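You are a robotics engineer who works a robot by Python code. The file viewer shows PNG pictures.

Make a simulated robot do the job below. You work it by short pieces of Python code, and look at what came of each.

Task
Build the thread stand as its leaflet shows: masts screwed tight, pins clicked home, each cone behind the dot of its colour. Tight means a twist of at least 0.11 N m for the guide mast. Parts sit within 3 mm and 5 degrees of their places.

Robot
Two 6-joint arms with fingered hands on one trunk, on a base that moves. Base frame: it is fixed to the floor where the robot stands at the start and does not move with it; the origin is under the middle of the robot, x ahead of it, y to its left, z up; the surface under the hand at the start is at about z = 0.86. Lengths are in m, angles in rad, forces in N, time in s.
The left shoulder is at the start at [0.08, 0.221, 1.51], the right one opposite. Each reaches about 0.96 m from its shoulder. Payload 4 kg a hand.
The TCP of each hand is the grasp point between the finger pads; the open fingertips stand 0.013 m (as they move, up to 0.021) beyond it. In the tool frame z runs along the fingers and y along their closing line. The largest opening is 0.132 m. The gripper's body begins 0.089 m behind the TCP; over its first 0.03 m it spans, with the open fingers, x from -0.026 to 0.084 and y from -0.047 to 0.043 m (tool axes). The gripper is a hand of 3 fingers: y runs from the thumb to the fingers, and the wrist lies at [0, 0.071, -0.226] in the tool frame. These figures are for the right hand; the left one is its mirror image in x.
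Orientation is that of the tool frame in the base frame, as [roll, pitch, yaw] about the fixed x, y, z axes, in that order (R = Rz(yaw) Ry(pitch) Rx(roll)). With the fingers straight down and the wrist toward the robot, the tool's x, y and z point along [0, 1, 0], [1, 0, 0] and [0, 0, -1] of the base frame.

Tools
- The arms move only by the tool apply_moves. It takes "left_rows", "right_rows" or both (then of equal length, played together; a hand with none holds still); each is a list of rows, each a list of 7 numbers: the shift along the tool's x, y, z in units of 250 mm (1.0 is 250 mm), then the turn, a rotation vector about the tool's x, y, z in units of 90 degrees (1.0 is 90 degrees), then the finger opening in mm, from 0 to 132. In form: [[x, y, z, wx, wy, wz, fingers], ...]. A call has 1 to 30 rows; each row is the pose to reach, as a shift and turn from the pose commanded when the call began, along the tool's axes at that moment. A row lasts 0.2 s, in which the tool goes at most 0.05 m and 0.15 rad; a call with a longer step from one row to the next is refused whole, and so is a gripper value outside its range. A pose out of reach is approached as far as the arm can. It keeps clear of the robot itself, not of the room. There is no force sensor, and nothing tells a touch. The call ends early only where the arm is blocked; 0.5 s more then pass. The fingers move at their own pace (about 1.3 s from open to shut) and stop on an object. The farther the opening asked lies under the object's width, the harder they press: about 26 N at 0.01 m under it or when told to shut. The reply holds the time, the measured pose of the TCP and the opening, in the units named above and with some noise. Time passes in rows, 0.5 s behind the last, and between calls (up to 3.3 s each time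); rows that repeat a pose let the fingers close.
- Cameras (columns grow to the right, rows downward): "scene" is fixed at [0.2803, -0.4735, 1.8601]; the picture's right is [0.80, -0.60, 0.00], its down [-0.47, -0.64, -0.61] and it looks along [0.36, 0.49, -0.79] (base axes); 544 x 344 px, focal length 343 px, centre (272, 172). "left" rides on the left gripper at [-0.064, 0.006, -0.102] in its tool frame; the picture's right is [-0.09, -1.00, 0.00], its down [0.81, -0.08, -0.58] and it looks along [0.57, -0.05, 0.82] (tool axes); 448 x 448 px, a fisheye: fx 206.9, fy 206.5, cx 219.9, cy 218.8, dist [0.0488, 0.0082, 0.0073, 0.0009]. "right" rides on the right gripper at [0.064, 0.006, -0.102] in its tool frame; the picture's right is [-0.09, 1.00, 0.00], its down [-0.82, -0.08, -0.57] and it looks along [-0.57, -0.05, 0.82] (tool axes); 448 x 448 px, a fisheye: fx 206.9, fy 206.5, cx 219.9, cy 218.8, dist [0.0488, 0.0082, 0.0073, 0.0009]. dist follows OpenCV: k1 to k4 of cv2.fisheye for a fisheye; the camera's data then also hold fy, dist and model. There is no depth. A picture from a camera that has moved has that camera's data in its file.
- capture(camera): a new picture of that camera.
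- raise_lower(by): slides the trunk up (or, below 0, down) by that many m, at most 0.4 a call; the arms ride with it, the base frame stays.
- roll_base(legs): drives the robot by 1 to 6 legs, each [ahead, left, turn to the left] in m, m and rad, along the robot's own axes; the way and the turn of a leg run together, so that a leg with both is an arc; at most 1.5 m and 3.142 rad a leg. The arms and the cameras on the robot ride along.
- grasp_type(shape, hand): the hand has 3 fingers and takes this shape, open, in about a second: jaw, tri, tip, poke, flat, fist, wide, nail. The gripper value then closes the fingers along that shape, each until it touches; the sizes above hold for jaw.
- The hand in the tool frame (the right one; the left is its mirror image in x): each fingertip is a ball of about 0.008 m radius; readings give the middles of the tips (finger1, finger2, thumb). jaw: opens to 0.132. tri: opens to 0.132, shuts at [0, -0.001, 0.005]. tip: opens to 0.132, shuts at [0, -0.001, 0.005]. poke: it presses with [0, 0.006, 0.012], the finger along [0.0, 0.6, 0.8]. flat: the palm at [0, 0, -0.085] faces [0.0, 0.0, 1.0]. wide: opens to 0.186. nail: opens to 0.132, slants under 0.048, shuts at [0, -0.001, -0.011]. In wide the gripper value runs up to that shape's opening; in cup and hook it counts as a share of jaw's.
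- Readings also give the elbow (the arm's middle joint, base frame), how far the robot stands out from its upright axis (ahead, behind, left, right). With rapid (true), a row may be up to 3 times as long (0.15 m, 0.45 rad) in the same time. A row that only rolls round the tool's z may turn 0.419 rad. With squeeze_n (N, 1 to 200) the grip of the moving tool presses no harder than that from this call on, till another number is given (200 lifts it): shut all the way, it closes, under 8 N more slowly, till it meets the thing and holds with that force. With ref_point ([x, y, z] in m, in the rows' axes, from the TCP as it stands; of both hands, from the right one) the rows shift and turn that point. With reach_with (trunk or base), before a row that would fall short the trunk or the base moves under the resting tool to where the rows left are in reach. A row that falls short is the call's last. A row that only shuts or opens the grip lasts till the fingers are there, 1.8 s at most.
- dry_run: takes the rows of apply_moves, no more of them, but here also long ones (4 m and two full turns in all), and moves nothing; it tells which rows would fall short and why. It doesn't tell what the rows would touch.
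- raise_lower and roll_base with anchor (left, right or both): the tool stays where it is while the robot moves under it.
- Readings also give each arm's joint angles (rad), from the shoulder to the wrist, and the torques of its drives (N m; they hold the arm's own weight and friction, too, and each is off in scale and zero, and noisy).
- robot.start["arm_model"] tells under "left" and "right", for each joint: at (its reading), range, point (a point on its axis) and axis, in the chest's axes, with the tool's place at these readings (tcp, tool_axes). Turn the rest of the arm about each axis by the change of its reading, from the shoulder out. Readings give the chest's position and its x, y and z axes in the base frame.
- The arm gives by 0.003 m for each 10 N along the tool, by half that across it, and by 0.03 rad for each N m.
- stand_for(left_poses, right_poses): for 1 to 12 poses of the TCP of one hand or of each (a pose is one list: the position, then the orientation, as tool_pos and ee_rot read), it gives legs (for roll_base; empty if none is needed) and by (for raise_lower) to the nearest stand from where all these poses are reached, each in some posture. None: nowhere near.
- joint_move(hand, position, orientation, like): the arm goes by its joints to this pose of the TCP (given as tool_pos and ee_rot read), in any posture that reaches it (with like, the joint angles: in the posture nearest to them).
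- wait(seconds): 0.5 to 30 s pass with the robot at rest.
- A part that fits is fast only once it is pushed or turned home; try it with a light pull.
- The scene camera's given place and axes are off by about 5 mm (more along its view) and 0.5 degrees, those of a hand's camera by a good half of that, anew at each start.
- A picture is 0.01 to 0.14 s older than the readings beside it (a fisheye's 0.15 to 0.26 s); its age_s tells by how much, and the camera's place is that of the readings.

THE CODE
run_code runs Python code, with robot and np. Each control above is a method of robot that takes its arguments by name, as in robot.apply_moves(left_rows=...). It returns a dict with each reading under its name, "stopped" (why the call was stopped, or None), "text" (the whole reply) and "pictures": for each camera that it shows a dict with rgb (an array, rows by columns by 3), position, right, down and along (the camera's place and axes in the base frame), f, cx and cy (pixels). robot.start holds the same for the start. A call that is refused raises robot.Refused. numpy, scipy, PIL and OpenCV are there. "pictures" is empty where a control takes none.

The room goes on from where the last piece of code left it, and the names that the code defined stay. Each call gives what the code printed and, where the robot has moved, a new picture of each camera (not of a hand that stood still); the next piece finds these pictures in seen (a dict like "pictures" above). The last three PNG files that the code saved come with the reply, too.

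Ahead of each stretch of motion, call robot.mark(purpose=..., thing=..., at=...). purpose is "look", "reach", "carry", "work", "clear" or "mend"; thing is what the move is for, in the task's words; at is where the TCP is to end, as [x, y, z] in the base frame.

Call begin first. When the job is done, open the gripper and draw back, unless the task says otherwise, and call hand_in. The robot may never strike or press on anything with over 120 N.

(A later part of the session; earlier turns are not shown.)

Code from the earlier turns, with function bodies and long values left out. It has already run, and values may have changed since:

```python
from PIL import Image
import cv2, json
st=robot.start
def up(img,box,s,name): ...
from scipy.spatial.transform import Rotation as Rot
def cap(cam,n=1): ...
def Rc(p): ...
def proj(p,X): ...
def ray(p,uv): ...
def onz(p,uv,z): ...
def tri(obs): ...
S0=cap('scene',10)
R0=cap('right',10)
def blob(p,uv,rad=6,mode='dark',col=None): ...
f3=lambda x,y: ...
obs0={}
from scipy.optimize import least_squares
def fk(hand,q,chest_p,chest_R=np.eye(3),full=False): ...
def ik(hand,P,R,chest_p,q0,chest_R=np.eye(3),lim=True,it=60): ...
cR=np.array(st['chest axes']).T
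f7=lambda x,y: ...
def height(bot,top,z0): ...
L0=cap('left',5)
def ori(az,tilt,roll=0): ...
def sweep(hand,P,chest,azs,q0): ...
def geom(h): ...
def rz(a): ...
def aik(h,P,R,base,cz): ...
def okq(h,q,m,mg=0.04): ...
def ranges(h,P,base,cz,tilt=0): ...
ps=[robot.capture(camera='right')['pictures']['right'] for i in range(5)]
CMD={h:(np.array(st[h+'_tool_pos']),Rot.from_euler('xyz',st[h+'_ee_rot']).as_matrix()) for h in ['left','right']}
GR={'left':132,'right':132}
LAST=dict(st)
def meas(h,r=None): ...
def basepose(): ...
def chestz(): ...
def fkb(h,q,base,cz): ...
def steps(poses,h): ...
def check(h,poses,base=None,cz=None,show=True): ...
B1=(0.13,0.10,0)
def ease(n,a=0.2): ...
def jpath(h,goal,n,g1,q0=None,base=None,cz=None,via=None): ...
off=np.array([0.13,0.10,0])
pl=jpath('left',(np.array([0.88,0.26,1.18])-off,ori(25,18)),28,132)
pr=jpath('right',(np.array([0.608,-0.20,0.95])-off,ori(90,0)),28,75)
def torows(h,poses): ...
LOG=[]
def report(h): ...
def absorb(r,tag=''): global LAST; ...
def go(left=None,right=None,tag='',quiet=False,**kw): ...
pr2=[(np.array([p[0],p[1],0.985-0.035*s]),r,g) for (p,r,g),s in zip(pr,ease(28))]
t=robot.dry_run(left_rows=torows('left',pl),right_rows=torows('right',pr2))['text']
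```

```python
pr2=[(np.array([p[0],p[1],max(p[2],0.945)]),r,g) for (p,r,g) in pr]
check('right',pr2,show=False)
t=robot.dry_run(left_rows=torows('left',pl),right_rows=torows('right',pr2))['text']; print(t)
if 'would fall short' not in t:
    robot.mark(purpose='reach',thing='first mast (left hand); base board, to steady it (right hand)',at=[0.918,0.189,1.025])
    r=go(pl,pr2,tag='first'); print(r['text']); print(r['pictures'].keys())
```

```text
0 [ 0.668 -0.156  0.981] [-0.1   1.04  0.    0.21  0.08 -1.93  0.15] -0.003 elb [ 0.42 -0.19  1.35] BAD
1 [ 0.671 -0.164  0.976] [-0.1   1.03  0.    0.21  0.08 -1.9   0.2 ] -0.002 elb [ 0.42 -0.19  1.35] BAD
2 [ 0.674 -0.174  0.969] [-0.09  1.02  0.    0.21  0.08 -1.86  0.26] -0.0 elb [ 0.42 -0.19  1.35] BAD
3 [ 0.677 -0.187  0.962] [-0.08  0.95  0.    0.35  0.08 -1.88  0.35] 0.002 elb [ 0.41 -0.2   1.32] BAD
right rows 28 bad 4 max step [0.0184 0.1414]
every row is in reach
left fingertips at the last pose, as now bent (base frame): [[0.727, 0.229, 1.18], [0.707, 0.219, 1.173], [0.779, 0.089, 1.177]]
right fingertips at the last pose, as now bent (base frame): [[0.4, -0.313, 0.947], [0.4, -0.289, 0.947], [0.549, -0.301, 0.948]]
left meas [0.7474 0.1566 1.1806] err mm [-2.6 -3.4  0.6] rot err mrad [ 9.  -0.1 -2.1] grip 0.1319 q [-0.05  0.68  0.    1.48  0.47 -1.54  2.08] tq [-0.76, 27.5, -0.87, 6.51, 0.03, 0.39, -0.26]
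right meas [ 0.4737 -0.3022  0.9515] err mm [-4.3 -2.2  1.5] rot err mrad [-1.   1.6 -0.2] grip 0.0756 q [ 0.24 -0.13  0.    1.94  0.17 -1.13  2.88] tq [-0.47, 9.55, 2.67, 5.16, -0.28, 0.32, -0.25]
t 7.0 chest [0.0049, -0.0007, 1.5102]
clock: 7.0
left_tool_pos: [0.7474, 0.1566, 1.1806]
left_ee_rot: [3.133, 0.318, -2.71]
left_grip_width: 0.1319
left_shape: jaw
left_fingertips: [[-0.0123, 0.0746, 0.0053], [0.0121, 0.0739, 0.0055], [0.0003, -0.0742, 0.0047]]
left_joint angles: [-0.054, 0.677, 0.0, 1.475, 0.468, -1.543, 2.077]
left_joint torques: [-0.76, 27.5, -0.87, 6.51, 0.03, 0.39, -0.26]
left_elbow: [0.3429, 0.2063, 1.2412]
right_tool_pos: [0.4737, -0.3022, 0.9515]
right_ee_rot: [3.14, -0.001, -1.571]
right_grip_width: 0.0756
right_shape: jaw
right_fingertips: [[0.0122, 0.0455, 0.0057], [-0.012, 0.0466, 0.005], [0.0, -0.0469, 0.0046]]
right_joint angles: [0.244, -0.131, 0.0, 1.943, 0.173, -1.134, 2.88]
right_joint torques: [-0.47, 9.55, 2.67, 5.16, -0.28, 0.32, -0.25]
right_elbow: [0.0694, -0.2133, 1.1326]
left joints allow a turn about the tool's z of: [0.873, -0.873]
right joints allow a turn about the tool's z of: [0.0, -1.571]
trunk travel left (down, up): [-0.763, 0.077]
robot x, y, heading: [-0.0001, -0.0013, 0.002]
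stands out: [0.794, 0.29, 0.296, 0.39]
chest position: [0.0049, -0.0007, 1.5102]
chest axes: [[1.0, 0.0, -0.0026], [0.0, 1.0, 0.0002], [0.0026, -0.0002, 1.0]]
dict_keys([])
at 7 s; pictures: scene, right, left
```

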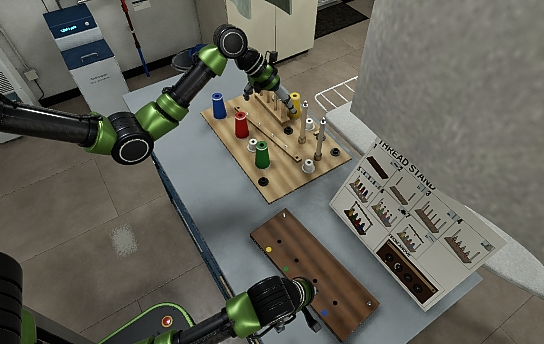

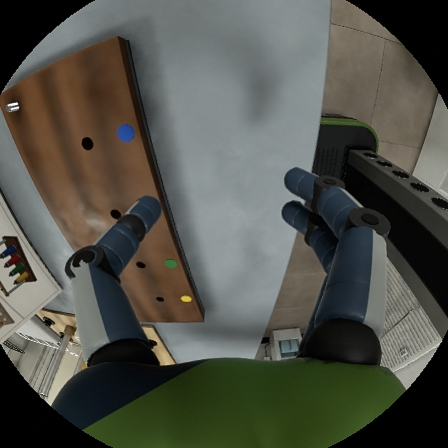

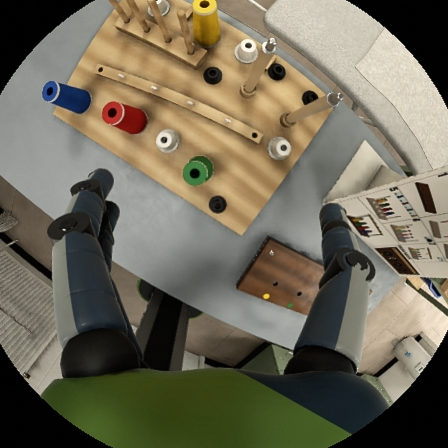

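```python
S1=cap('scene',6); L1=cap('left',6); R1=cap('right',6)
def camrel(h,p,r=None):
    P,R=meas(h,r); return R.T@(p['position']-P), R.T@Rc(p)
print(camrel('left',L1),camrel('right',R1)); print(camrel('left',L0,st),camrel('right',R0,st))
up(L1['rgb'],(30,0,350,240),5,'a.png')
up(S1['rgb'],(190,55,360,215),7,'b.png')
up(R1['rgb'],(0,0,448,448),3,'c.png')
```

```text
(array([-0.0624,  0.0053, -0.1012]), array([[-0.0931,  0.8155,  0.5712],
       [-0.9957, -0.0753, -0.0547],
       [-0.0016, -0.5738,  0.819 ]])) (array([ 0.0632,  0.0065, -0.1029]), array([[-0.0937, -0.8141, -0.5731],
       [ 0.9956, -0.0767, -0.0539],
       [-0.0001, -0.5756,  0.8177]]))
(array([-0.0653,  0.0062, -0.0997]), array([[-0.0925,  0.8134,  0.5743],
       [-0.9957, -0.0755, -0.0534],
       [-0.    , -0.5768,  0.8169]])) (array([ 0.0656,  0.0047, -0.1026]), array([[-0.0921, -0.8145, -0.5727],
       [ 0.9957, -0.0755, -0.0527],
       [-0.0003, -0.5752,  0.818 ]]))
at 7 s; pictures: a.png, b.png, c.png
```

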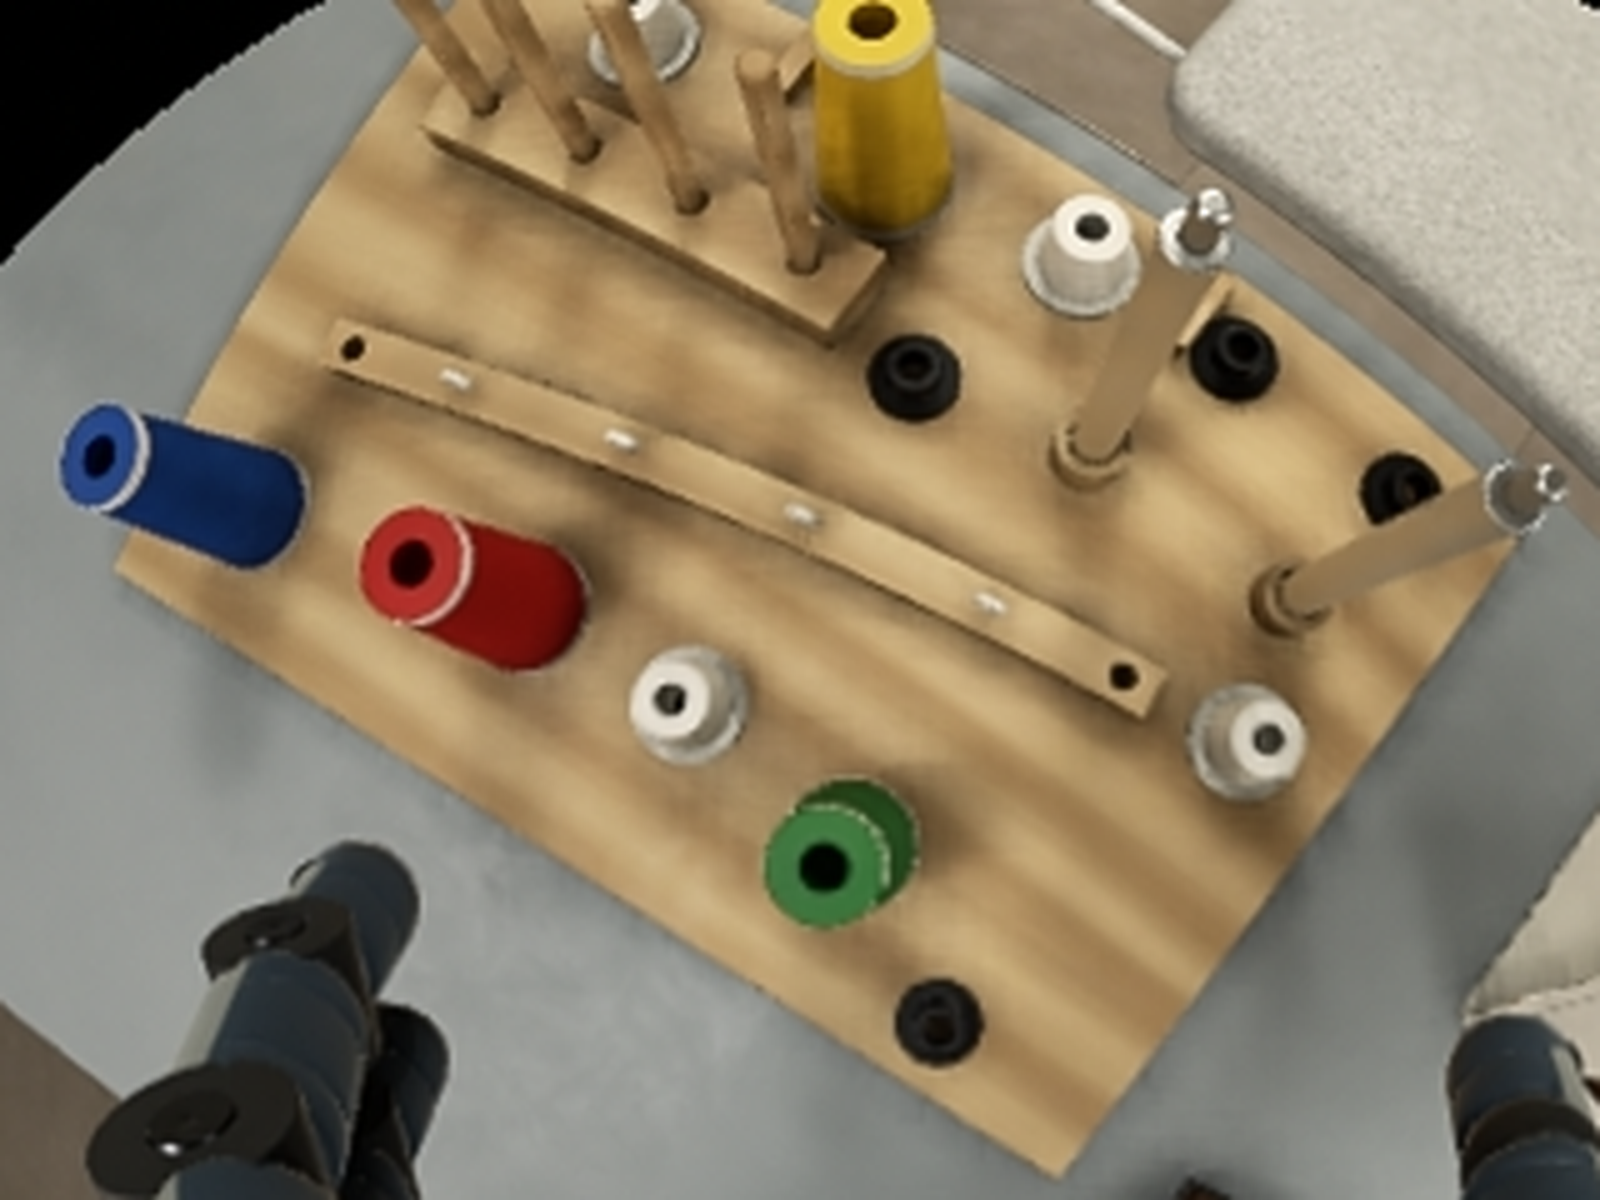

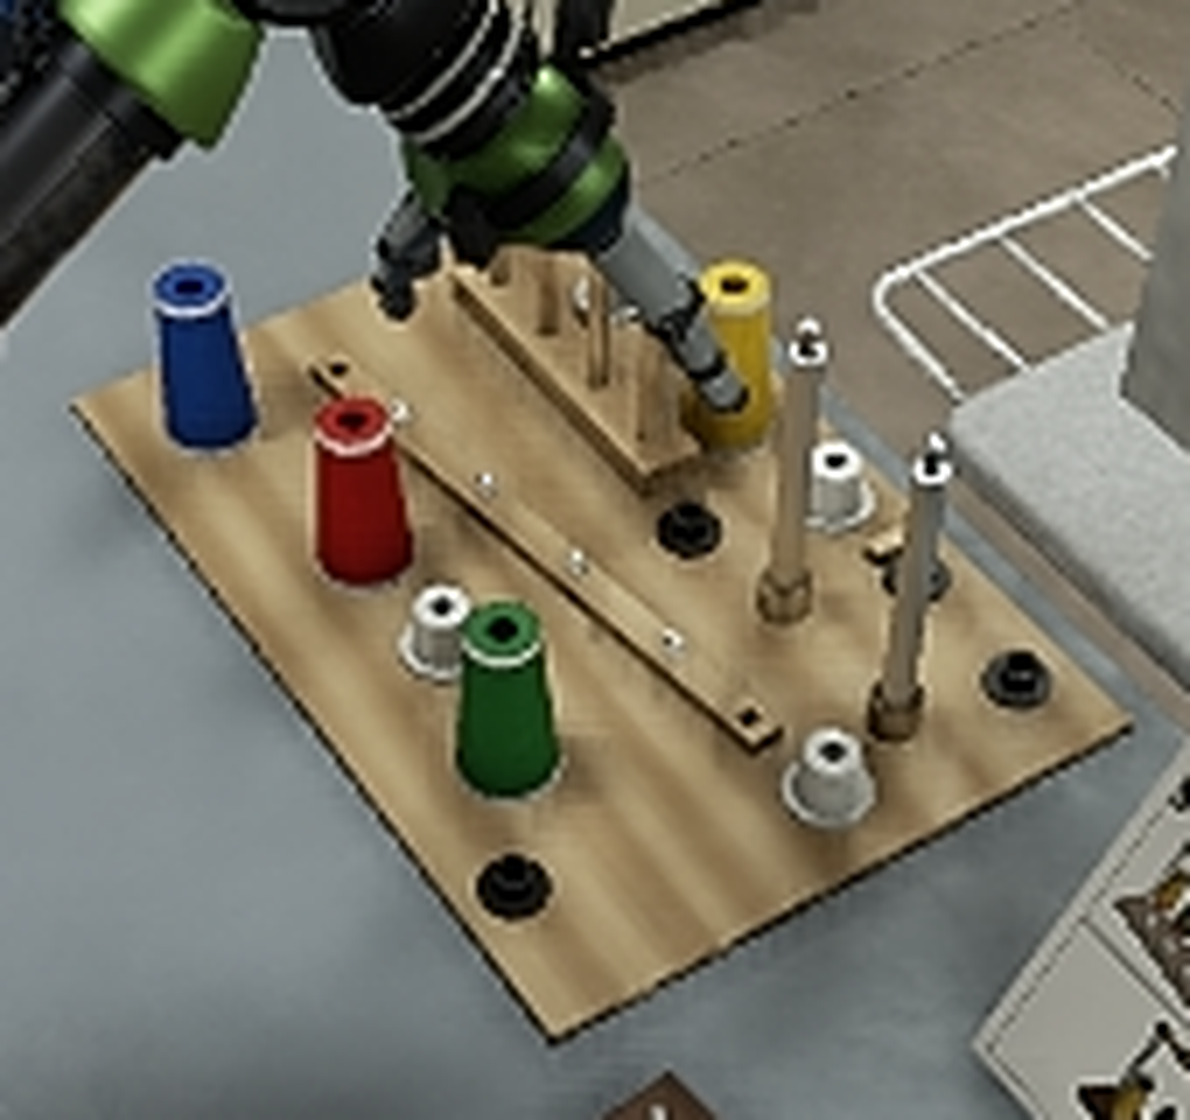

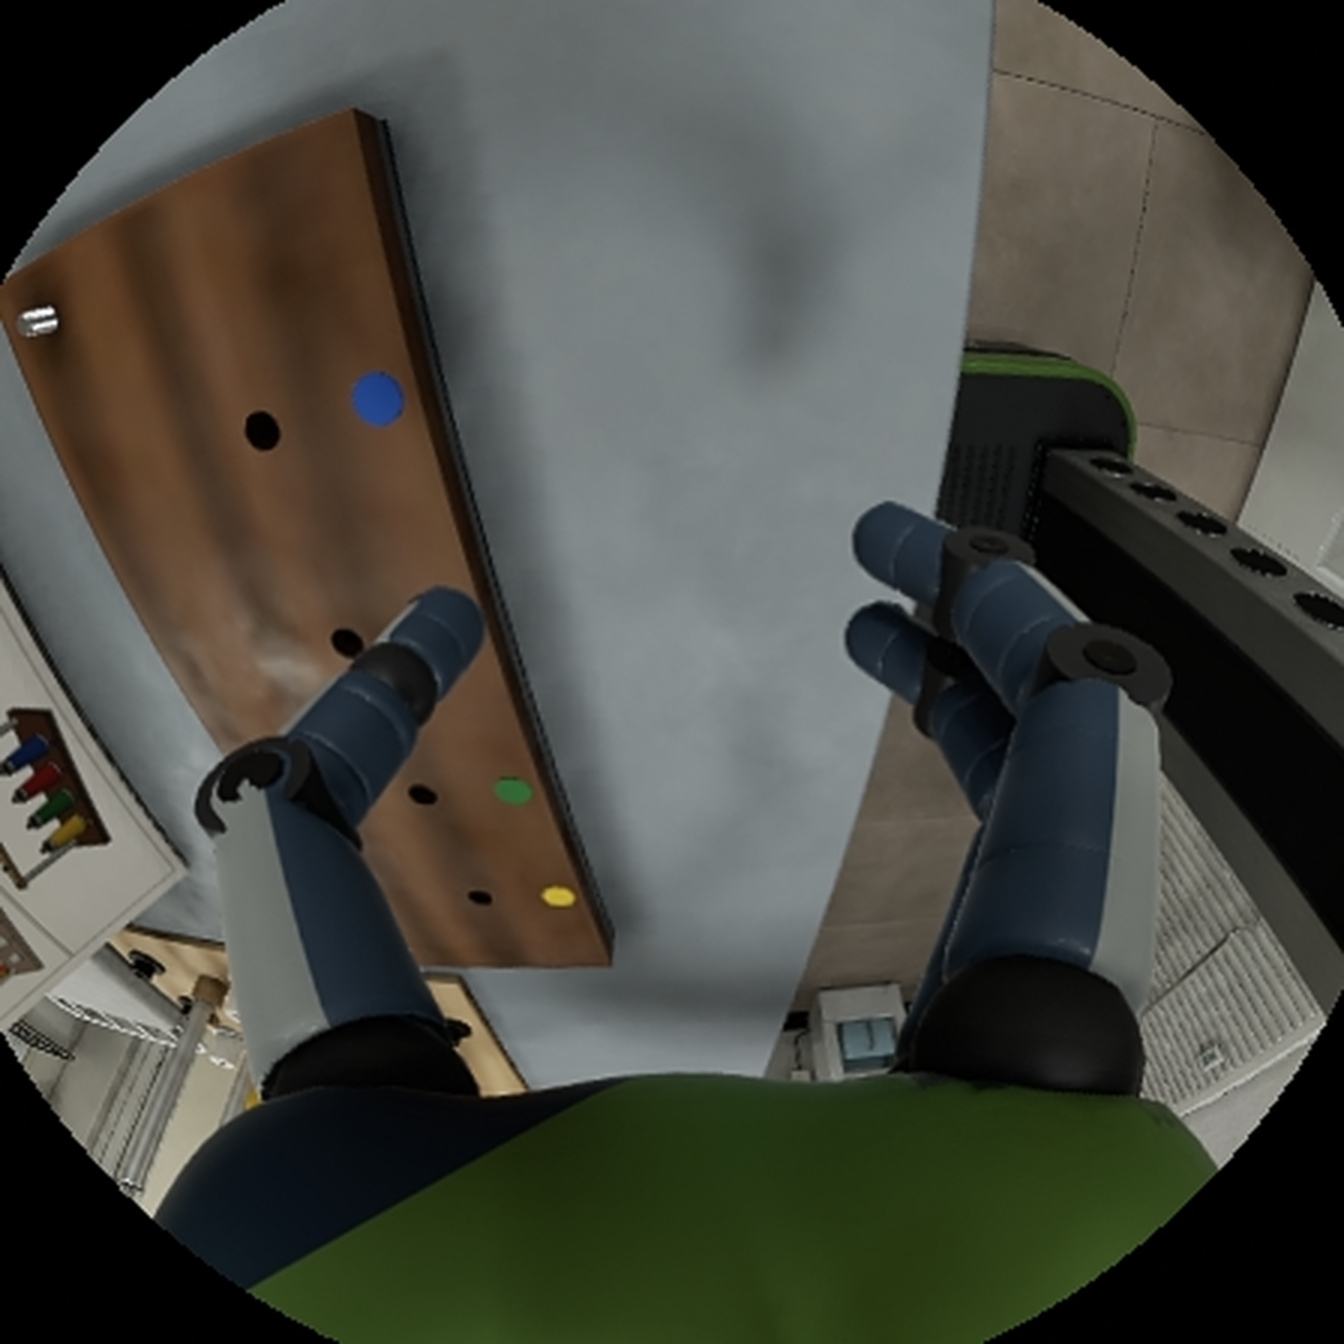

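```python
print('table edge R',onz(R1,[f3(993,3),f3(940,500),f3(768,1075)],0.858))
print('table edge S',onz(S1,[f3(369,286),f3(780,1030)],0.858))
for z in [0.1,0.15,0.2,0.25]:
    print(z,'R',onz(R1,[f3(965,352),f3(1136,430)],z).round(3).tolist(),'S',onz(S1,[f3(300,1028),f3(560,940),f3(610,1025)],z).round(3).tolist())
fL=lambda x,y:(np.array([x,y])+.5)/5-.5+np.array([30,0])
pairs={'blue':((188,287),(100,456)),'red':((352,421),(410,563)),'green':((502,629),(824,867)),'yellow':((735,286),(873,19)),
'seatA':((441,607),(670,699)),'seatB':((831,751),(1268,739)),'seatC':((835,461),(1091,228)),
'barL':((338,370),(352,348)),'barR':((749,718),(1123,677)),'capA':((513,868),(936,1025)),'capB':((689,514),(913,362)),
'm1tip':((810,328),(1213,205)),'m2tip':((938,443),(1548,482)),'m1top':((807,352),(1196,238)),'m2top':((931,471),(1520,494)),
'trayFR':((553,1040),(1060,1178)),'trayFL':((70,402),(113,568))}
for k,(a,b) in pairs.items():
    print(k,*tri([(S1,f7(*a)),(L1,fL(*b))]))
up(S1['rgb'],(100,280,240,344),8,'a.png')
```

```text
table edge R [[ 0.3641 -0.4466  0.858 ]
 [ 0.376  -0.2859  0.858 ]
 [ 0.4215  0.2889  0.858 ]]
table edge S [[ 0.4635  0.882   0.858 ]
 [ 0.3692 -0.2993  0.858 ]]
0.1 R [[0.003, -0.232, 0.1], [-0.363, -0.112, 0.1]] S [[-0.163, 0.283, 0.1], [0.225, 0.157, 0.1], [0.227, -0.003, 0.1]]
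0.15 R [[0.027, -0.239, 0.15], [-0.319, -0.125, 0.15]] S [[-0.15, 0.261, 0.15], [0.227, 0.139, 0.15], [0.229, -0.016, 0.15]]
0.2 R [[0.052, -0.246, 0.2], [-0.276, -0.139, 0.2]] S [[-0.138, 0.24, 0.2], [0.228, 0.122, 0.2], [0.23, -0.03, 0.2]]
0.25 R [[0.076, -0.253, 0.25], [-0.232, -0.152, 0.25]] S [[-0.125, 0.218, 0.25], [0.23, 0.104, 0.25], [0.232, -0.043, 0.25]]
blue [0.7457 0.5228 0.9544] [array([0.08, 0.14]), array([-0.31, -0.09])]
red [0.7577 0.3679 0.9597] [array([0.44, 0.28]), array([-1.14,  0.08])]
green [0.7319 0.1907 0.9681] [array([0.74, 0.1 ]), array([-1.55,  0.56])]
yellow [0.9859 0.3195 0.9753] [array([ 0.84, -0.63]), array([-1.49,  2.01])]
seatA [0.7526 0.2796 0.8926] [array([0.7 , 0.18]), array([-1.37,  0.4 ])]
seatB [0.8534 0.0721 0.9015] [array([ 0.77, -0.28]), array([-1.29,  0.79])]
seatC [0.9922 0.2316 0.9043] [array([ 0.78, -0.51]), array([-1.32,  1.37])]
barL [0.8319 0.5107 0.8534] [array([0.31, 0.25]), array([-0.73, -0.03])]
barR [0.8479 0.1297 0.8762] [array([ 0.75, -0.19]), array([-1.24,  0.72])]
capA [0.6873 0.1232 0.8773] [array([0.63, 0.05]), array([-1.01,  0.39])]
capB [0.9171 0.2671 0.8771] [array([ 0.99, -0.26]), array([-1.71,  1.13])]
m1tip [0.9178 0.1867 1.0718] [array([ 0.63, -0.55]), array([-1.61,  1.91])]
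m2tip [0.9115 0.0881 1.0721] [array([ 0.23, -0.2 ]), array([-0.6 ,  0.55])]
m1top [0.9177 0.1868 1.0562] [array([ 0.65, -0.52]), array([-1.6 ,  1.76])]
m2top [0.9112 0.0877 1.0561] [array([ 0.68, -0.58]), array([-1.72,  1.54])]
trayFR [0.6494 0.037  0.8599] [array([0.78, 0.02]), array([-1.09,  0.44])]
trayFL [0.6895 0.5984 0.8422] [array([-0.01, -0.02]), array([0.03, 0.01])]
at 7 s; pictures: a.png
```

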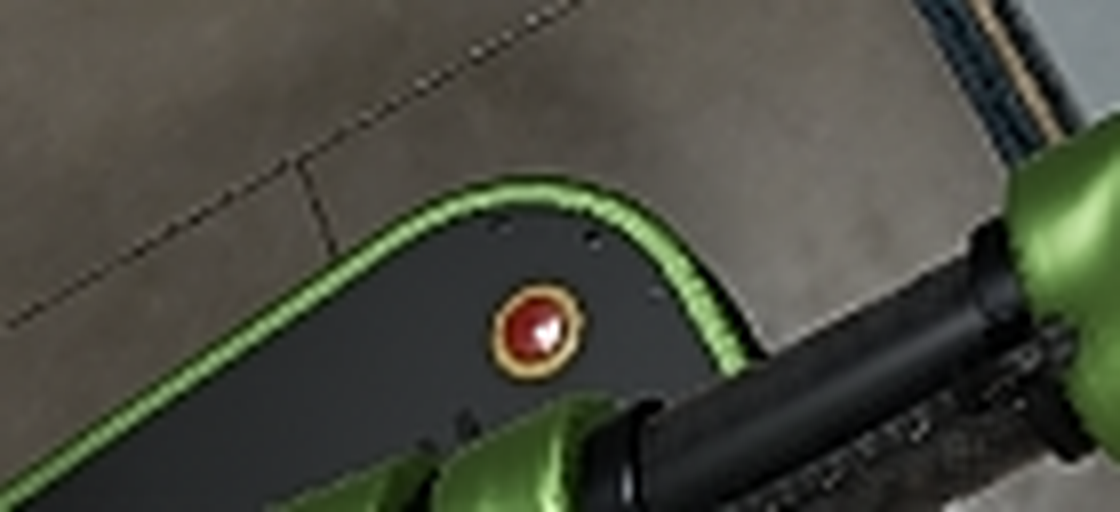

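```python
def roll(legs,**kw):
    b0=np.array(basepose()); r=robot.roll_base(legs=legs,**kw); absorb(r,'roll'); b1=np.array(basepose())
    anc=kw.get('anchor')
    for h in CMD:
        if anc in (h,'both'): continue
        P,R=CMD[h]; D=rz(b1[2]-b0[2]); CMD[h]=(D@(P-[b0[0],b0[1],0])+[b1[0],b1[1],0],D@R)
    print('stopped',r['stopped'],'base',b1,'t',r['clock']); report('left'); report('right')
    return r
robot.mark(purpose='reach',thing='first mast',at=[0.918,0.187,1.025])
r=roll([[0.13,0.10,0.0]]); print(r['text'])
S2=cap('scene',6); L2=cap('left',6); R2=cap('right',6)
print(camrel('left',L2),camrel('right',R2))
up(L2['rgb'],(0,0,448,448),3,'a.png')
up(R2['rgb'],(0,0,448,448),3,'b.png')
```

```text
stopped None base [ 0.129   0.1028 -0.002 ] t 9.3
left meas [0.875  0.2534 1.1816] err mm [-4.7 -7.7  1.6] rot err mrad [ 1.1 -1.5 -0.6] grip 0.1319 q [-0.05  0.68  0.    1.48  0.48 -1.54  2.08] tq [-1.06, 28.22, -0.59, 6.31, -0.07, 0.48, -0.36]
right meas [ 0.5997 -0.2037  0.9507] err mm [-6.2 -5.9  0.7] rot err mrad [ 3.   0.6 -2.2] grip 0.0756 q [ 0.24 -0.13  0.    1.94  0.17 -1.13  2.88] tq [-0.97, 10.84, 3.11, 5.87, -0.21, 0.26, -0.23]
clock: 9.3
left_tool_pos: [0.875, 0.2534, 1.1816]
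left_ee_rot: [-3.142, 0.316, -2.71]
left_grip_width: 0.1319
left_shape: jaw
left_fingertips: [[-0.0123, 0.0746, 0.0053], [0.0121, 0.0739, 0.0055], [0.0003, -0.0742, 0.0047]]
left_joint angles: [-0.051, 0.675, 0.0, 1.477, 0.475, -1.543, 2.079]
left_joint torques: [-1.06, 28.22, -0.59, 6.31, -0.07, 0.48, -0.36]
left_elbow: [0.4718, 0.305, 1.2391]
right_tool_pos: [0.5997, -0.2037, 0.9507]
right_ee_rot: [3.141, 0.003, -1.577]
right_grip_width: 0.0756
right_shape: jaw
right_fingertips: [[0.0122, 0.0455, 0.0057], [-0.012, 0.0466, 0.005], [0.0, -0.0469, 0.0046]]
right_joint angles: [0.244, -0.131, 0.0, 1.943, 0.173, -1.134, 2.88]
right_joint torques: [-0.97, 10.84, 3.11, 5.87, -0.21, 0.26, -0.23]
right_elbow: [0.1941, -0.1172, 1.1322]
trunk travel left (down, up): [-0.763, 0.077]
robot x, y, heading: [0.129, 0.1028, -0.002]
stands out: [0.793, 0.29, 0.295, 0.391]
chest position: [0.1305, 0.0991, 1.5102]
chest axes: [[1.0, -0.0043, -0.0018], [0.0043, 1.0, 0.0007], [0.0018, -0.0008, 1.0]]
(array([-0.064 ,  0.0061, -0.1012]), array([[-0.0915,  0.8144,  0.573 ],
       [-0.9958, -0.0751, -0.0523],
       [ 0.0005, -0.5754,  0.8179]])) (array([ 0.0623,  0.0068, -0.1039]), array([[-0.0916, -0.8162, -0.5704],
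       [ 0.9958, -0.0747, -0.053 ],
       [ 0.0007, -0.5729,  0.8196]]))
at 9 s; pictures: scene, right, left, a.png, b.png
```

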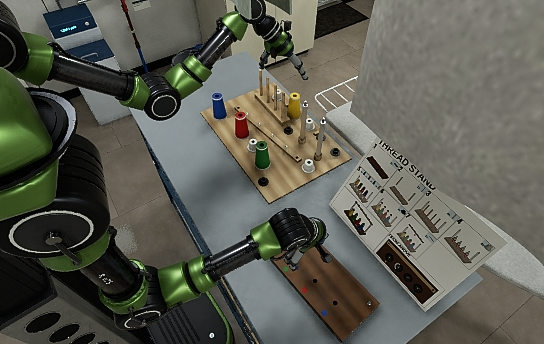

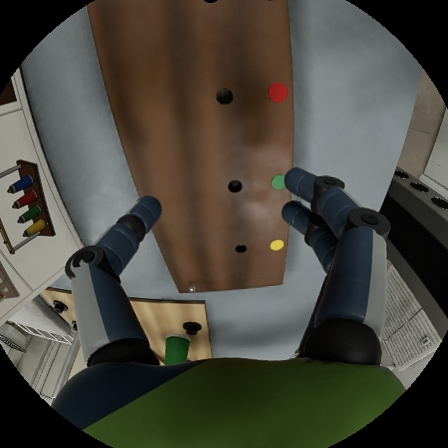

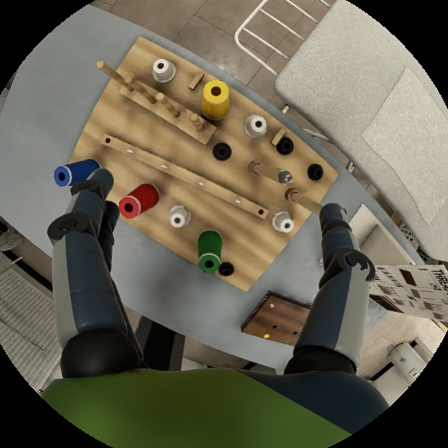

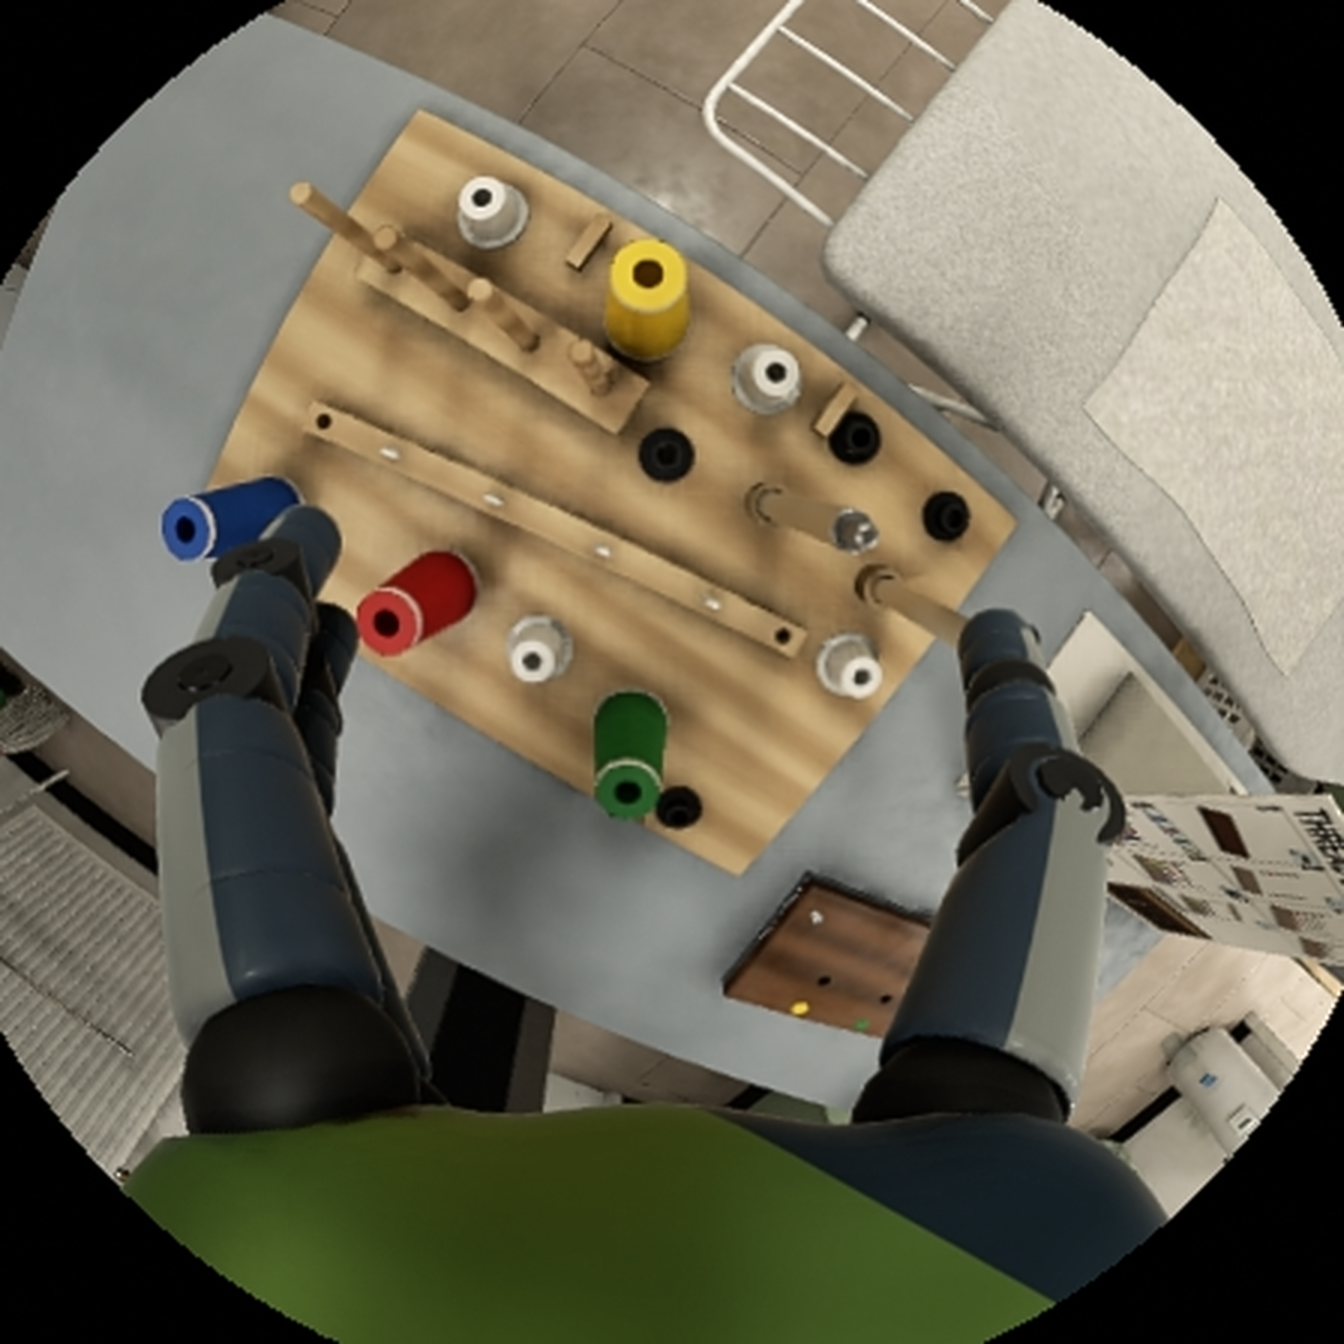

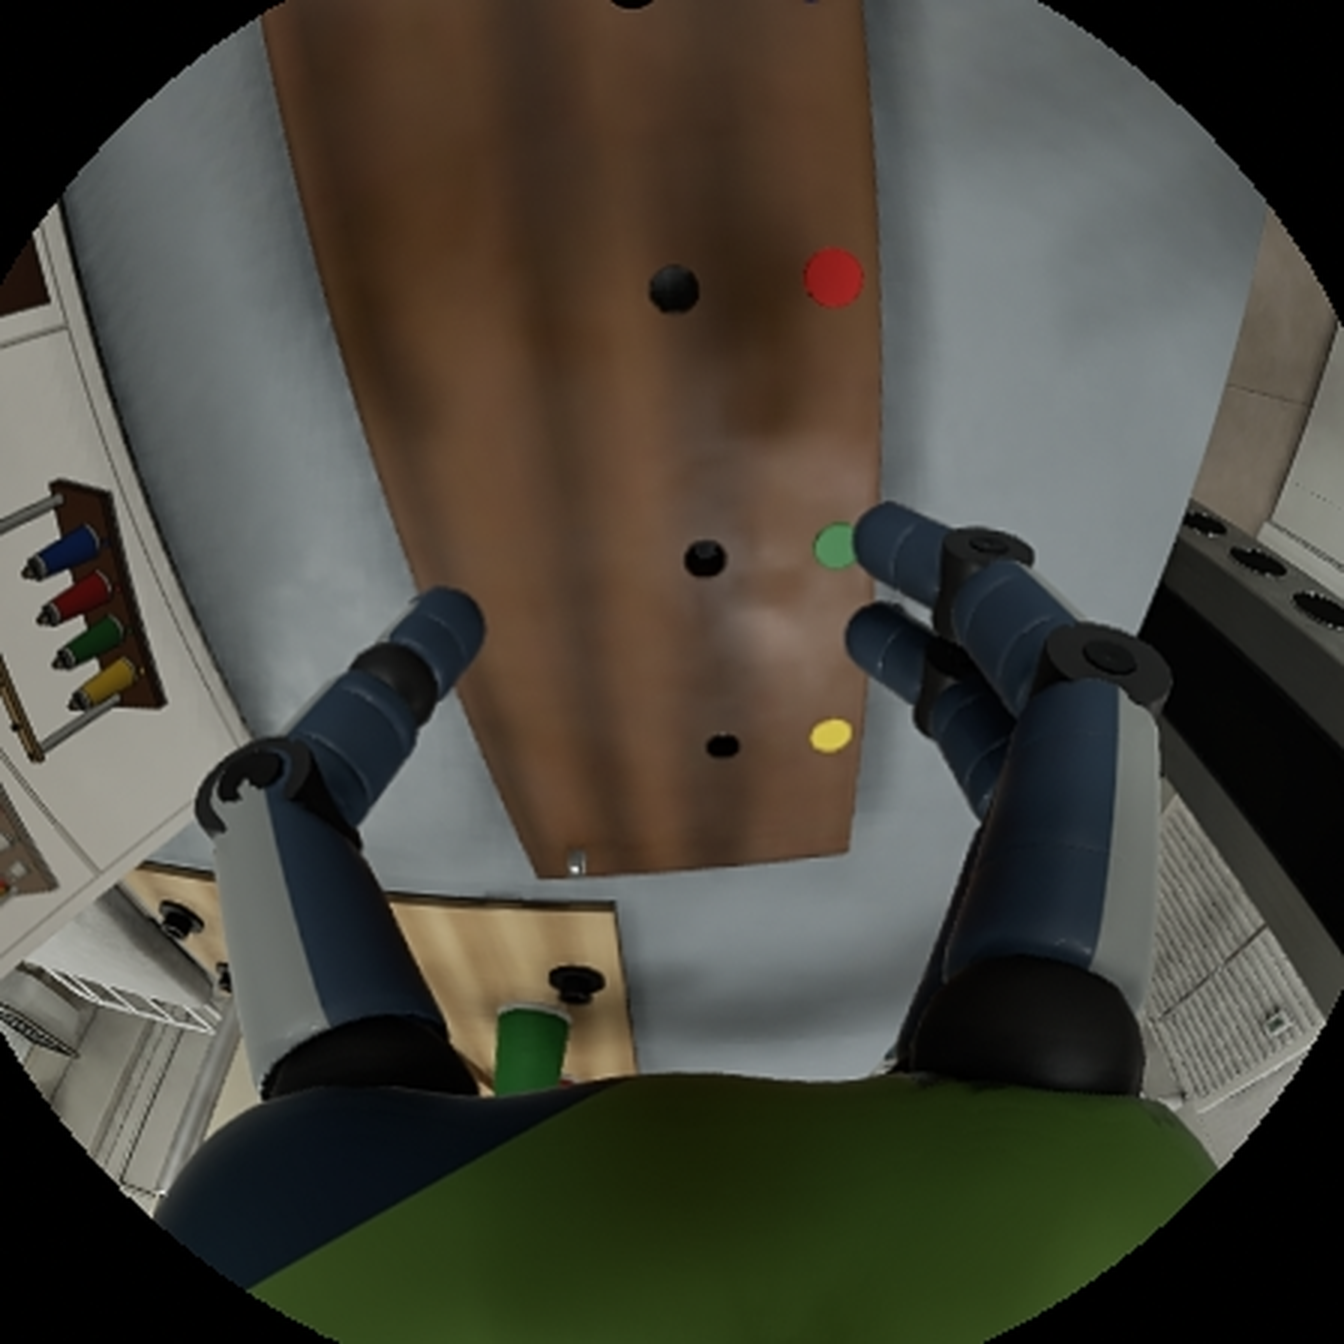

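```python
from scipy.ndimage import map_coordinates, gaussian_filter1d
def samp(p,X):
    uv=proj(p,X.reshape(-1,3)); im=p['rgb'].astype(float)
    o=np.stack([map_coordinates(im[...,c],[uv[:,1],uv[:,0]],order=1,mode='nearest') for c in range(3)],1)
    return o.reshape(X.shape[:-1]+(3,))
def ortho(p,C,half,n=200,ex=(0,-1,0),ey=(-1,0,0)):
    t=np.linspace(-half,half,n); U,V=np.meshgrid(t,t)
    X=np.array(C)+U[...,None]*np.array(ex)+V[...,None]*np.array(ey)
    uv=proj(p,X.reshape(-1,3)).astype(np.float32).reshape(n,n,2)
    return cv2.remap(p['rgb'],uv[...,0],uv[...,1],cv2.INTER_CUBIC)
def circ(p,C,r,w=None,sign=0,fixr=False,n=48,it=3,Rp=np.eye(3),arc=None,ret=False):
    """fit a circle of radius about r in the plane through C (axes Rp). sign=+1: darker inside"""
    C=np.array(C,float); px=np.linalg.norm(C-p['position'])/p['f']; w=w or max(0.4*r,1.5*px); r0=r
    ang=np.arange(n)*2*np.pi/n
    if arc is not None: ang=np.radians(np.linspace(arc[0],arc[1],n))
    e2=np.stack([np.cos(ang),np.sin(ang)],1); e=e2@Rp[:,:2].T
    for k in range(it):
        s=np.linspace(-w,w,41); X=C+(r+s)[None,:,None]*e[:,None,:]
        I=samp(p,X); g=gaussian_filter1d(I,max(0.35*px/(s[1]-s[0]),0.8),axis=1,order=1,mode='nearest')
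        m=np.linalg.norm(g,axis=2) if sign==0 else np.clip(sign*g.sum(2),0,None)
        j=m.argmax(1); pk=m.max(1); wt=np.clip(m-0.55*pk[:,None],0,None)
        wt=wt*(np.abs(s[None]-s[j][:,None])<1.3*px)
        so=(wt*s).sum(1)/(wt.sum(1)+1e-9); ok=(pk>0.3*np.median(pk))&(j>0)&(j<40)
        pts=(r+so)[ok,None]*e2[ok]
        if ok.sum()<6: return None
        f=lambda x:(np.linalg.norm(pts-x[:2],axis=1)-(r0 if fixr else x[2]))/px
        res=least_squares(f,[0,0,r],loss='cauchy',f_scale=0.25,x_scale=1e-3)
        C=C+Rp[:,:2]@res.x[:2]; r=r0 if fixr else res.x[2]
        if k==it-2: w=max(0.6*w,1.3*px)
    return dict(C=C,r=r,uv=proj(p,C)[0],rms=float(np.median(np.abs(res.fun))),n=int(ok.sum()),px=px)
def sheet(items,name,n=160,cols=8):
    rows=(len(items)+cols-1)//cols; im=np.zeros((rows*n,cols*n,3),np.uint8)
    for i,(lab,p,f) in enumerate(items):
        half=max(2.6*f['r'],0.012); t=ortho(p,f['C'],half,n).copy()
        cv2.circle(t,(int((n-1)/2*16),int((n-1)/2*16)),int(f['r']/half*(n-1)/2*16),(0,255,255),1,cv2.LINE_AA,4)
        cv2.putText(t,lab,(2,12),0,0.42,(255,0,255),1,cv2.LINE_AA)
        im[i//cols*n:(i//cols+1)*n,i%cols*n:(i%cols+1)*n]=t
    Image.fromarray(im).save(name)
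FE={'h0':(0.876,0.006,1),'h1':(0.876,0.006,1),'h2':(0.876,0.006,1),'h3':(0.876,0.006,1),'dy':(0.876,0.0075,0),'dg':(0.876,0.0075,0),'dr':(0.876,0.0075,0),'db':(0.876,0.0075,0),
 'blue':(0.967,0.007,1),'red':(0.967,0.007,1),'green':(0.967,0.007,1),'yellow':(0.967,0.007,1),'seatA':(0.9,0.0055,1),'seatB':(0.9,0.0055,1),'seatC':(0.9,0.0055,1),'seatD':(0.9,0.0055,1),'barL':(0.874,0.0045,1),'barR':(0.874,0.0045,1)}
seeds={
'S':(S1,'scene',{**{k:f7(*v[0]) for k,v in pairs.items() if k in FE},**{k:obs0[k][0] for k in['h0','h1','h2','h3']},**{'d'+k:obs0[k][0] for k in 'ygb'}}),
'S0':(S0,'scene',{'dr':obs0['r'][0]}),
'R0':(R0,'right',{**{k:obs0[k][1] for k in['h0','h1','h2','h3']},**{'d'+k:obs0[k][1] for k in 'ygrb'}}),
'R1':(R1,'right',{'h3':f3(262,430),'db':f3(378,398),'h1':f3(423,795),'dg':f3(513,791),'h0':f3(480,897),'dy':f3(558,896)}),
'R2':(R2,'right',{'h2':f3(674,289),'dr':f3(833,278),'h1':f3(705,559),'h0':f3(722,745),'dy':f3(831,735)}),
'L1':(L1,'left',{**{k:fL(*v[1]) for k,v in pairs.items() if k in FE},'h0':(275.5,284),'dy':(266,296.5),'h1':(299,293),'dg':(290,306)}),
'L2':(L2,'left',{'blue':f3(185,529),'red':f3(386,622),'green':f3(627,793),'yellow':f3(648,272),'seatA':f3(533,661),'seatB':f3(861,677),'seatC':f3(776,372),'seatD':f3(483,197),'barL':f3(323,421),'barR':f3(782,635),'h0':f3(824,981),'h1':f3(886,998),'dy':f3(800,1008)})}
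VIEWS={}; items=[]
for vn,(p,cam,sd) in seeds.items():
    ob={}
    for k,uv in sd.items():
        z,r_,sg=FE[k]; f=circ(p,onz(p,uv,z)[0],r_,sign=sg)
        if f is None: print('fail',vn,k); continue
        ob[k]=f['uv']; items.append((f"{vn} {k} {f['r']*1000:.1f}",p,f))
    VIEWS[vn]=dict(p=p,cam=cam,obs=ob)
sheet(items,'a.png',cols=10)
```

```text
at 9 s; pictures: a.png
```

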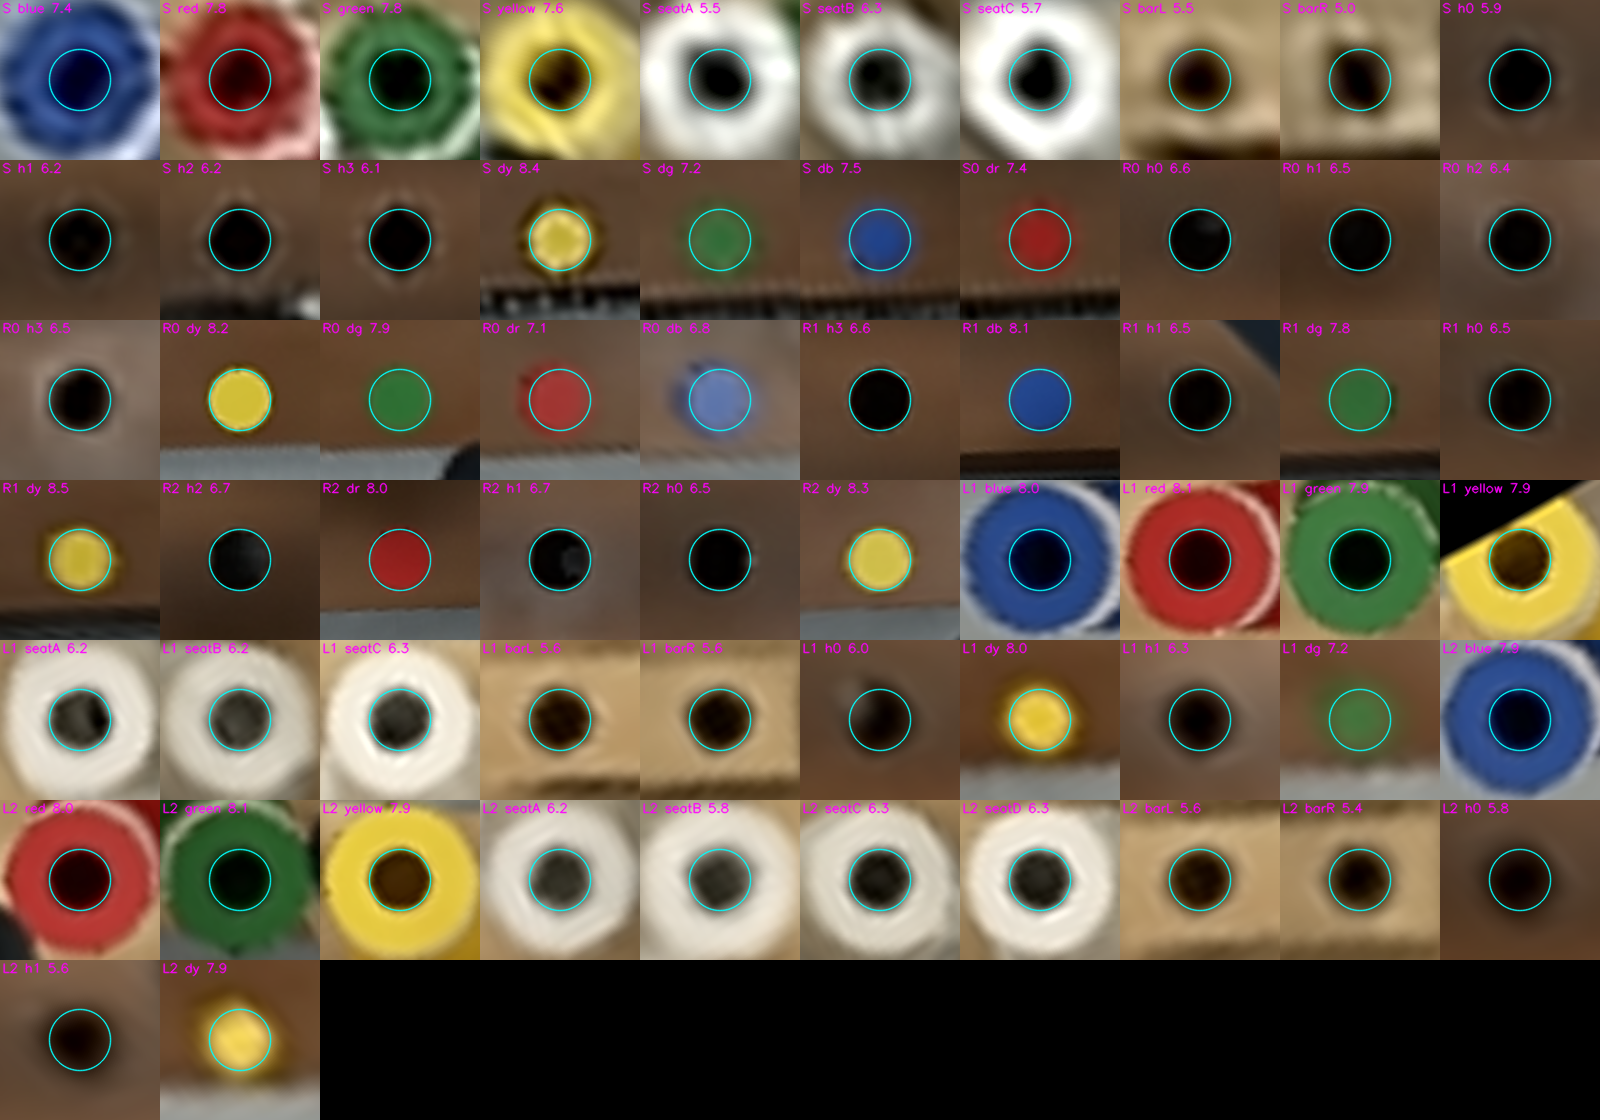

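```python
CAMS=['scene','left','right']
MOUNT={c:np.zeros(6) for c in CAMS}
def corr(p,m,v=None):
    d=m if v is None else m+v
    R=Rc(p); q=dict(p); q['position']=p['position']+R@d[:3]; R2=R@Rot.from_rotvec(d[3:]).as_matrix()
    q['right'],q['down'],q['along']=R2.T; return q
GROUPS=[['h0','h1','h2','h3'],['dy','dg','dr','db'],['blue','red','green','yellow'],['seatA','seatB','seatC','seatD'],['barL','barR']]
PT={}
def ba(sp=0.0003,sr=0.0005,verbose=True,views=None):
    global PT
    vs=list(views or VIEWS); names=sorted({k for v in vs for k in VIEWS[v]['obs']})
    hv=[v for v in vs if VIEWS[v]['cam']!='scene']
    x0=[MOUNT[c] for c in CAMS]+[VIEWS[v].get('d',np.zeros(6)) for v in hv]
    for k in names:
        if k not in PT:
            v=[v for v in vs if k in VIEWS[v]['obs']][-1]; PT[k]=onz(VIEWS[v]['p'],VIEWS[v]['obs'][k],FE[k][0])[0]
    x0=np.concatenate(x0+[PT[k] for k in names]); n0=18+6*len(hv); ix={k:i for i,k in enumerate(names)}
    def res(x,det=False):
        M={c:x[6*i:6*i+6] for i,c in enumerate(CAMS)}; X=x[n0:].reshape(-1,3); o=[]; D={}
        for v in vs:
            V=VIEWS[v]; d=x[18+6*hv.index(v):][:6] if v in hv else None
            ks=list(V['obs']); e=proj(corr(V['p'],M[V['cam']],d),X[[ix[k] for k in ks]])-np.array([V['obs'][k] for k in ks])
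            D[v]=(ks,e,d); o.append(e.ravel()/0.15)
            if d is not None: o.append(d/np.r_[[sp]*3,[sr]*3])
        o.append(M['scene']/np.r_[0.005,0.005,0.01,[0.009]*3])
        for c in ['left','right']: o.append(M[c]/np.r_[[0.003]*3,[0.005]*3])
        for g in GROUPS:
            z=np.array([X[ix[k],2] for k in g if k in ix])
            if len(z): o.append((z-z.mean())/0.0001)
        o.append([(X[i,2]-FE[k][0])/0.02 for k,i in ix.items()])
        return (M,X,D) if det else np.concatenate(o)
    r=least_squares(res,x0,loss='soft_l1',f_scale=2.0,x_scale=1e-3,max_nfev=30)
    M,X,D=res(r.x,True); cov=np.linalg.inv(r.jac.T@r.jac); sd=np.sqrt(np.diag(cov))
    for c in CAMS: MOUNT[c]=M[c].copy()
    for k in names: PT[k]=X[ix[k]].copy()
    for v in hv: VIEWS[v]['d']=D[v][2].copy()
    print('cost',round(r.cost,1),'n',len(r.fun)-len(x0))
    for i,c in enumerate(CAMS): print(c,(M[c]*1000).round(1),'+-',(sd[6*i:6*i+6]*1000).round(1))
    if verbose:
        for v in vs: print(v,'rms',np.sqrt((D[v][1]**2).mean()).round(2),'max',np.abs(D[v][1]).max().round(2),D[v][0][np.abs(D[v][1]).max(1).argmax()],None if D[v][2] is None else (D[v][2]*1000).round(1))
    if verbose==2:
        for k in names: print(k,PT[k],(sd[n0+3*ix[k]:][:3]*1000).round(1))
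ba(0.0001,0.0002); ba(0.001,0.002,2)
```

```text
cost 21.9 n 106
scene [-0.6  5.3  8.   6.8  1.1  5.3] +- [2.3 2.8 2.1 2.2 2.  1.5]
left [-1.9  1.6  0.5 -3.1 -2.8 -5. ] +- [1.  1.  1.9 1.3 1.9 1.4]
right [-1.7  0.2  1.  -3.9  6.6 -4.2] +- [0.5 1.2 1.6 1.4 2.  1.3]
S rms 0.07 max 0.19 dy None
S0 rms 0.03 max 0.04 dr None
R0 rms 0.11 max 0.22 h3 [ 0.   0.  -0.1 -0.1 -0.   0. ]
R1 rms 0.09 max 0.13 h0 [-0.  -0.1  0.   0.1  0.   0. ]
R2 rms 0.08 max 0.11 h0 [-0.  0.  0. -0.  0. -0.]
L1 rms 0.06 max 0.12 dy [-0.1 -0.  -0.   0.  -0.1 -0. ]
L2 rms 0.06 max 0.15 blue [ 0.1  0.   0.  -0.   0.1  0. ]
cost 12.7 n 106
scene [-1.9  2.8  5.5  5.   3.1  9.5] +- [2.6 2.9 3.9 2.3 2.5 2.6]
left [-0.8 -0.8 -0.  -4.3 -3.9 -0.3] +- [1.8 2.  2.2 2.7 2.4 3. ]
right [-1.1 -0.1  0.6 -3.9  5.1 -1.8] +- [1.  1.5 1.7 2.1 3.4 3.1]
S rms 0.05 max 0.09 db None
S0 rms 0.03 max 0.04 dr None
R0 rms 0.08 max 0.18 dr [-0.   0.4 -0.4  0.  -0.4  0.7]
R1 rms 0.07 max 0.13 dy [ 0.2 -0.4  0.3 -0.3  0.9 -0.3]
R2 rms 0.06 max 0.09 dr [-0.3  0.   0.2 -0.3  0.3 -0.7]
L1 rms 0.04 max 0.12 dy [-0.1 -0.1 -0.2 -1.  -1.3 -0.5]
L2 rms 0.04 max 0.1 barR [0.  0.  0.2 0.3 0.7 0.4]
barL [0.8266 0.4913 0.8786] [2.3 3.  2.4]
barR [0.8474 0.1307 0.8786] [1.5 1.6 2.4]
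blue [0.7453 0.5066 0.9726] [2.2 3.  2.2]
db [ 0.5513 -0.3414  0.8808] [0.8 1.  2.3]
dg [ 0.5457 -0.1808  0.8808] [0.7 0.7 2.3]
dr [ 0.5485 -0.2613  0.8808] [0.8 0.8 2.3]
dy [ 0.5428 -0.1007  0.8808] [0.8 0.8 2.3]
green [0.7323 0.1906 0.9726] [1.4 1.7 2.2]
h0 [ 0.585  -0.0992  0.88  ] [0.7 0.8 2.3]
h1 [ 0.5879 -0.1794  0.88  ] [0.7 0.7 2.3]
h2 [ 0.5906 -0.2599  0.88  ] [0.7 0.7 2.3]
h3 [ 0.5934 -0.3398  0.88  ] [0.8 1.  2.3]
red [0.7573 0.3604 0.9726] [1.8 2.4 2.2]
seatA [0.7524 0.2772 0.902 ] [1.6 2.1 2.3]
seatB [0.8534 0.0728 0.902 ] [1.4 1.5 2.3]
seatC [0.9947 0.2327 0.902 ] [2.1 2.2 2.3]
seatD [1.0063 0.4518 0.902 ] [2.6 3.  2.3]
yellow [0.9891 0.3217 0.9726] [2.3 2.4 2.2]
at 9 s; pictures: none, as the robot has not moved
```

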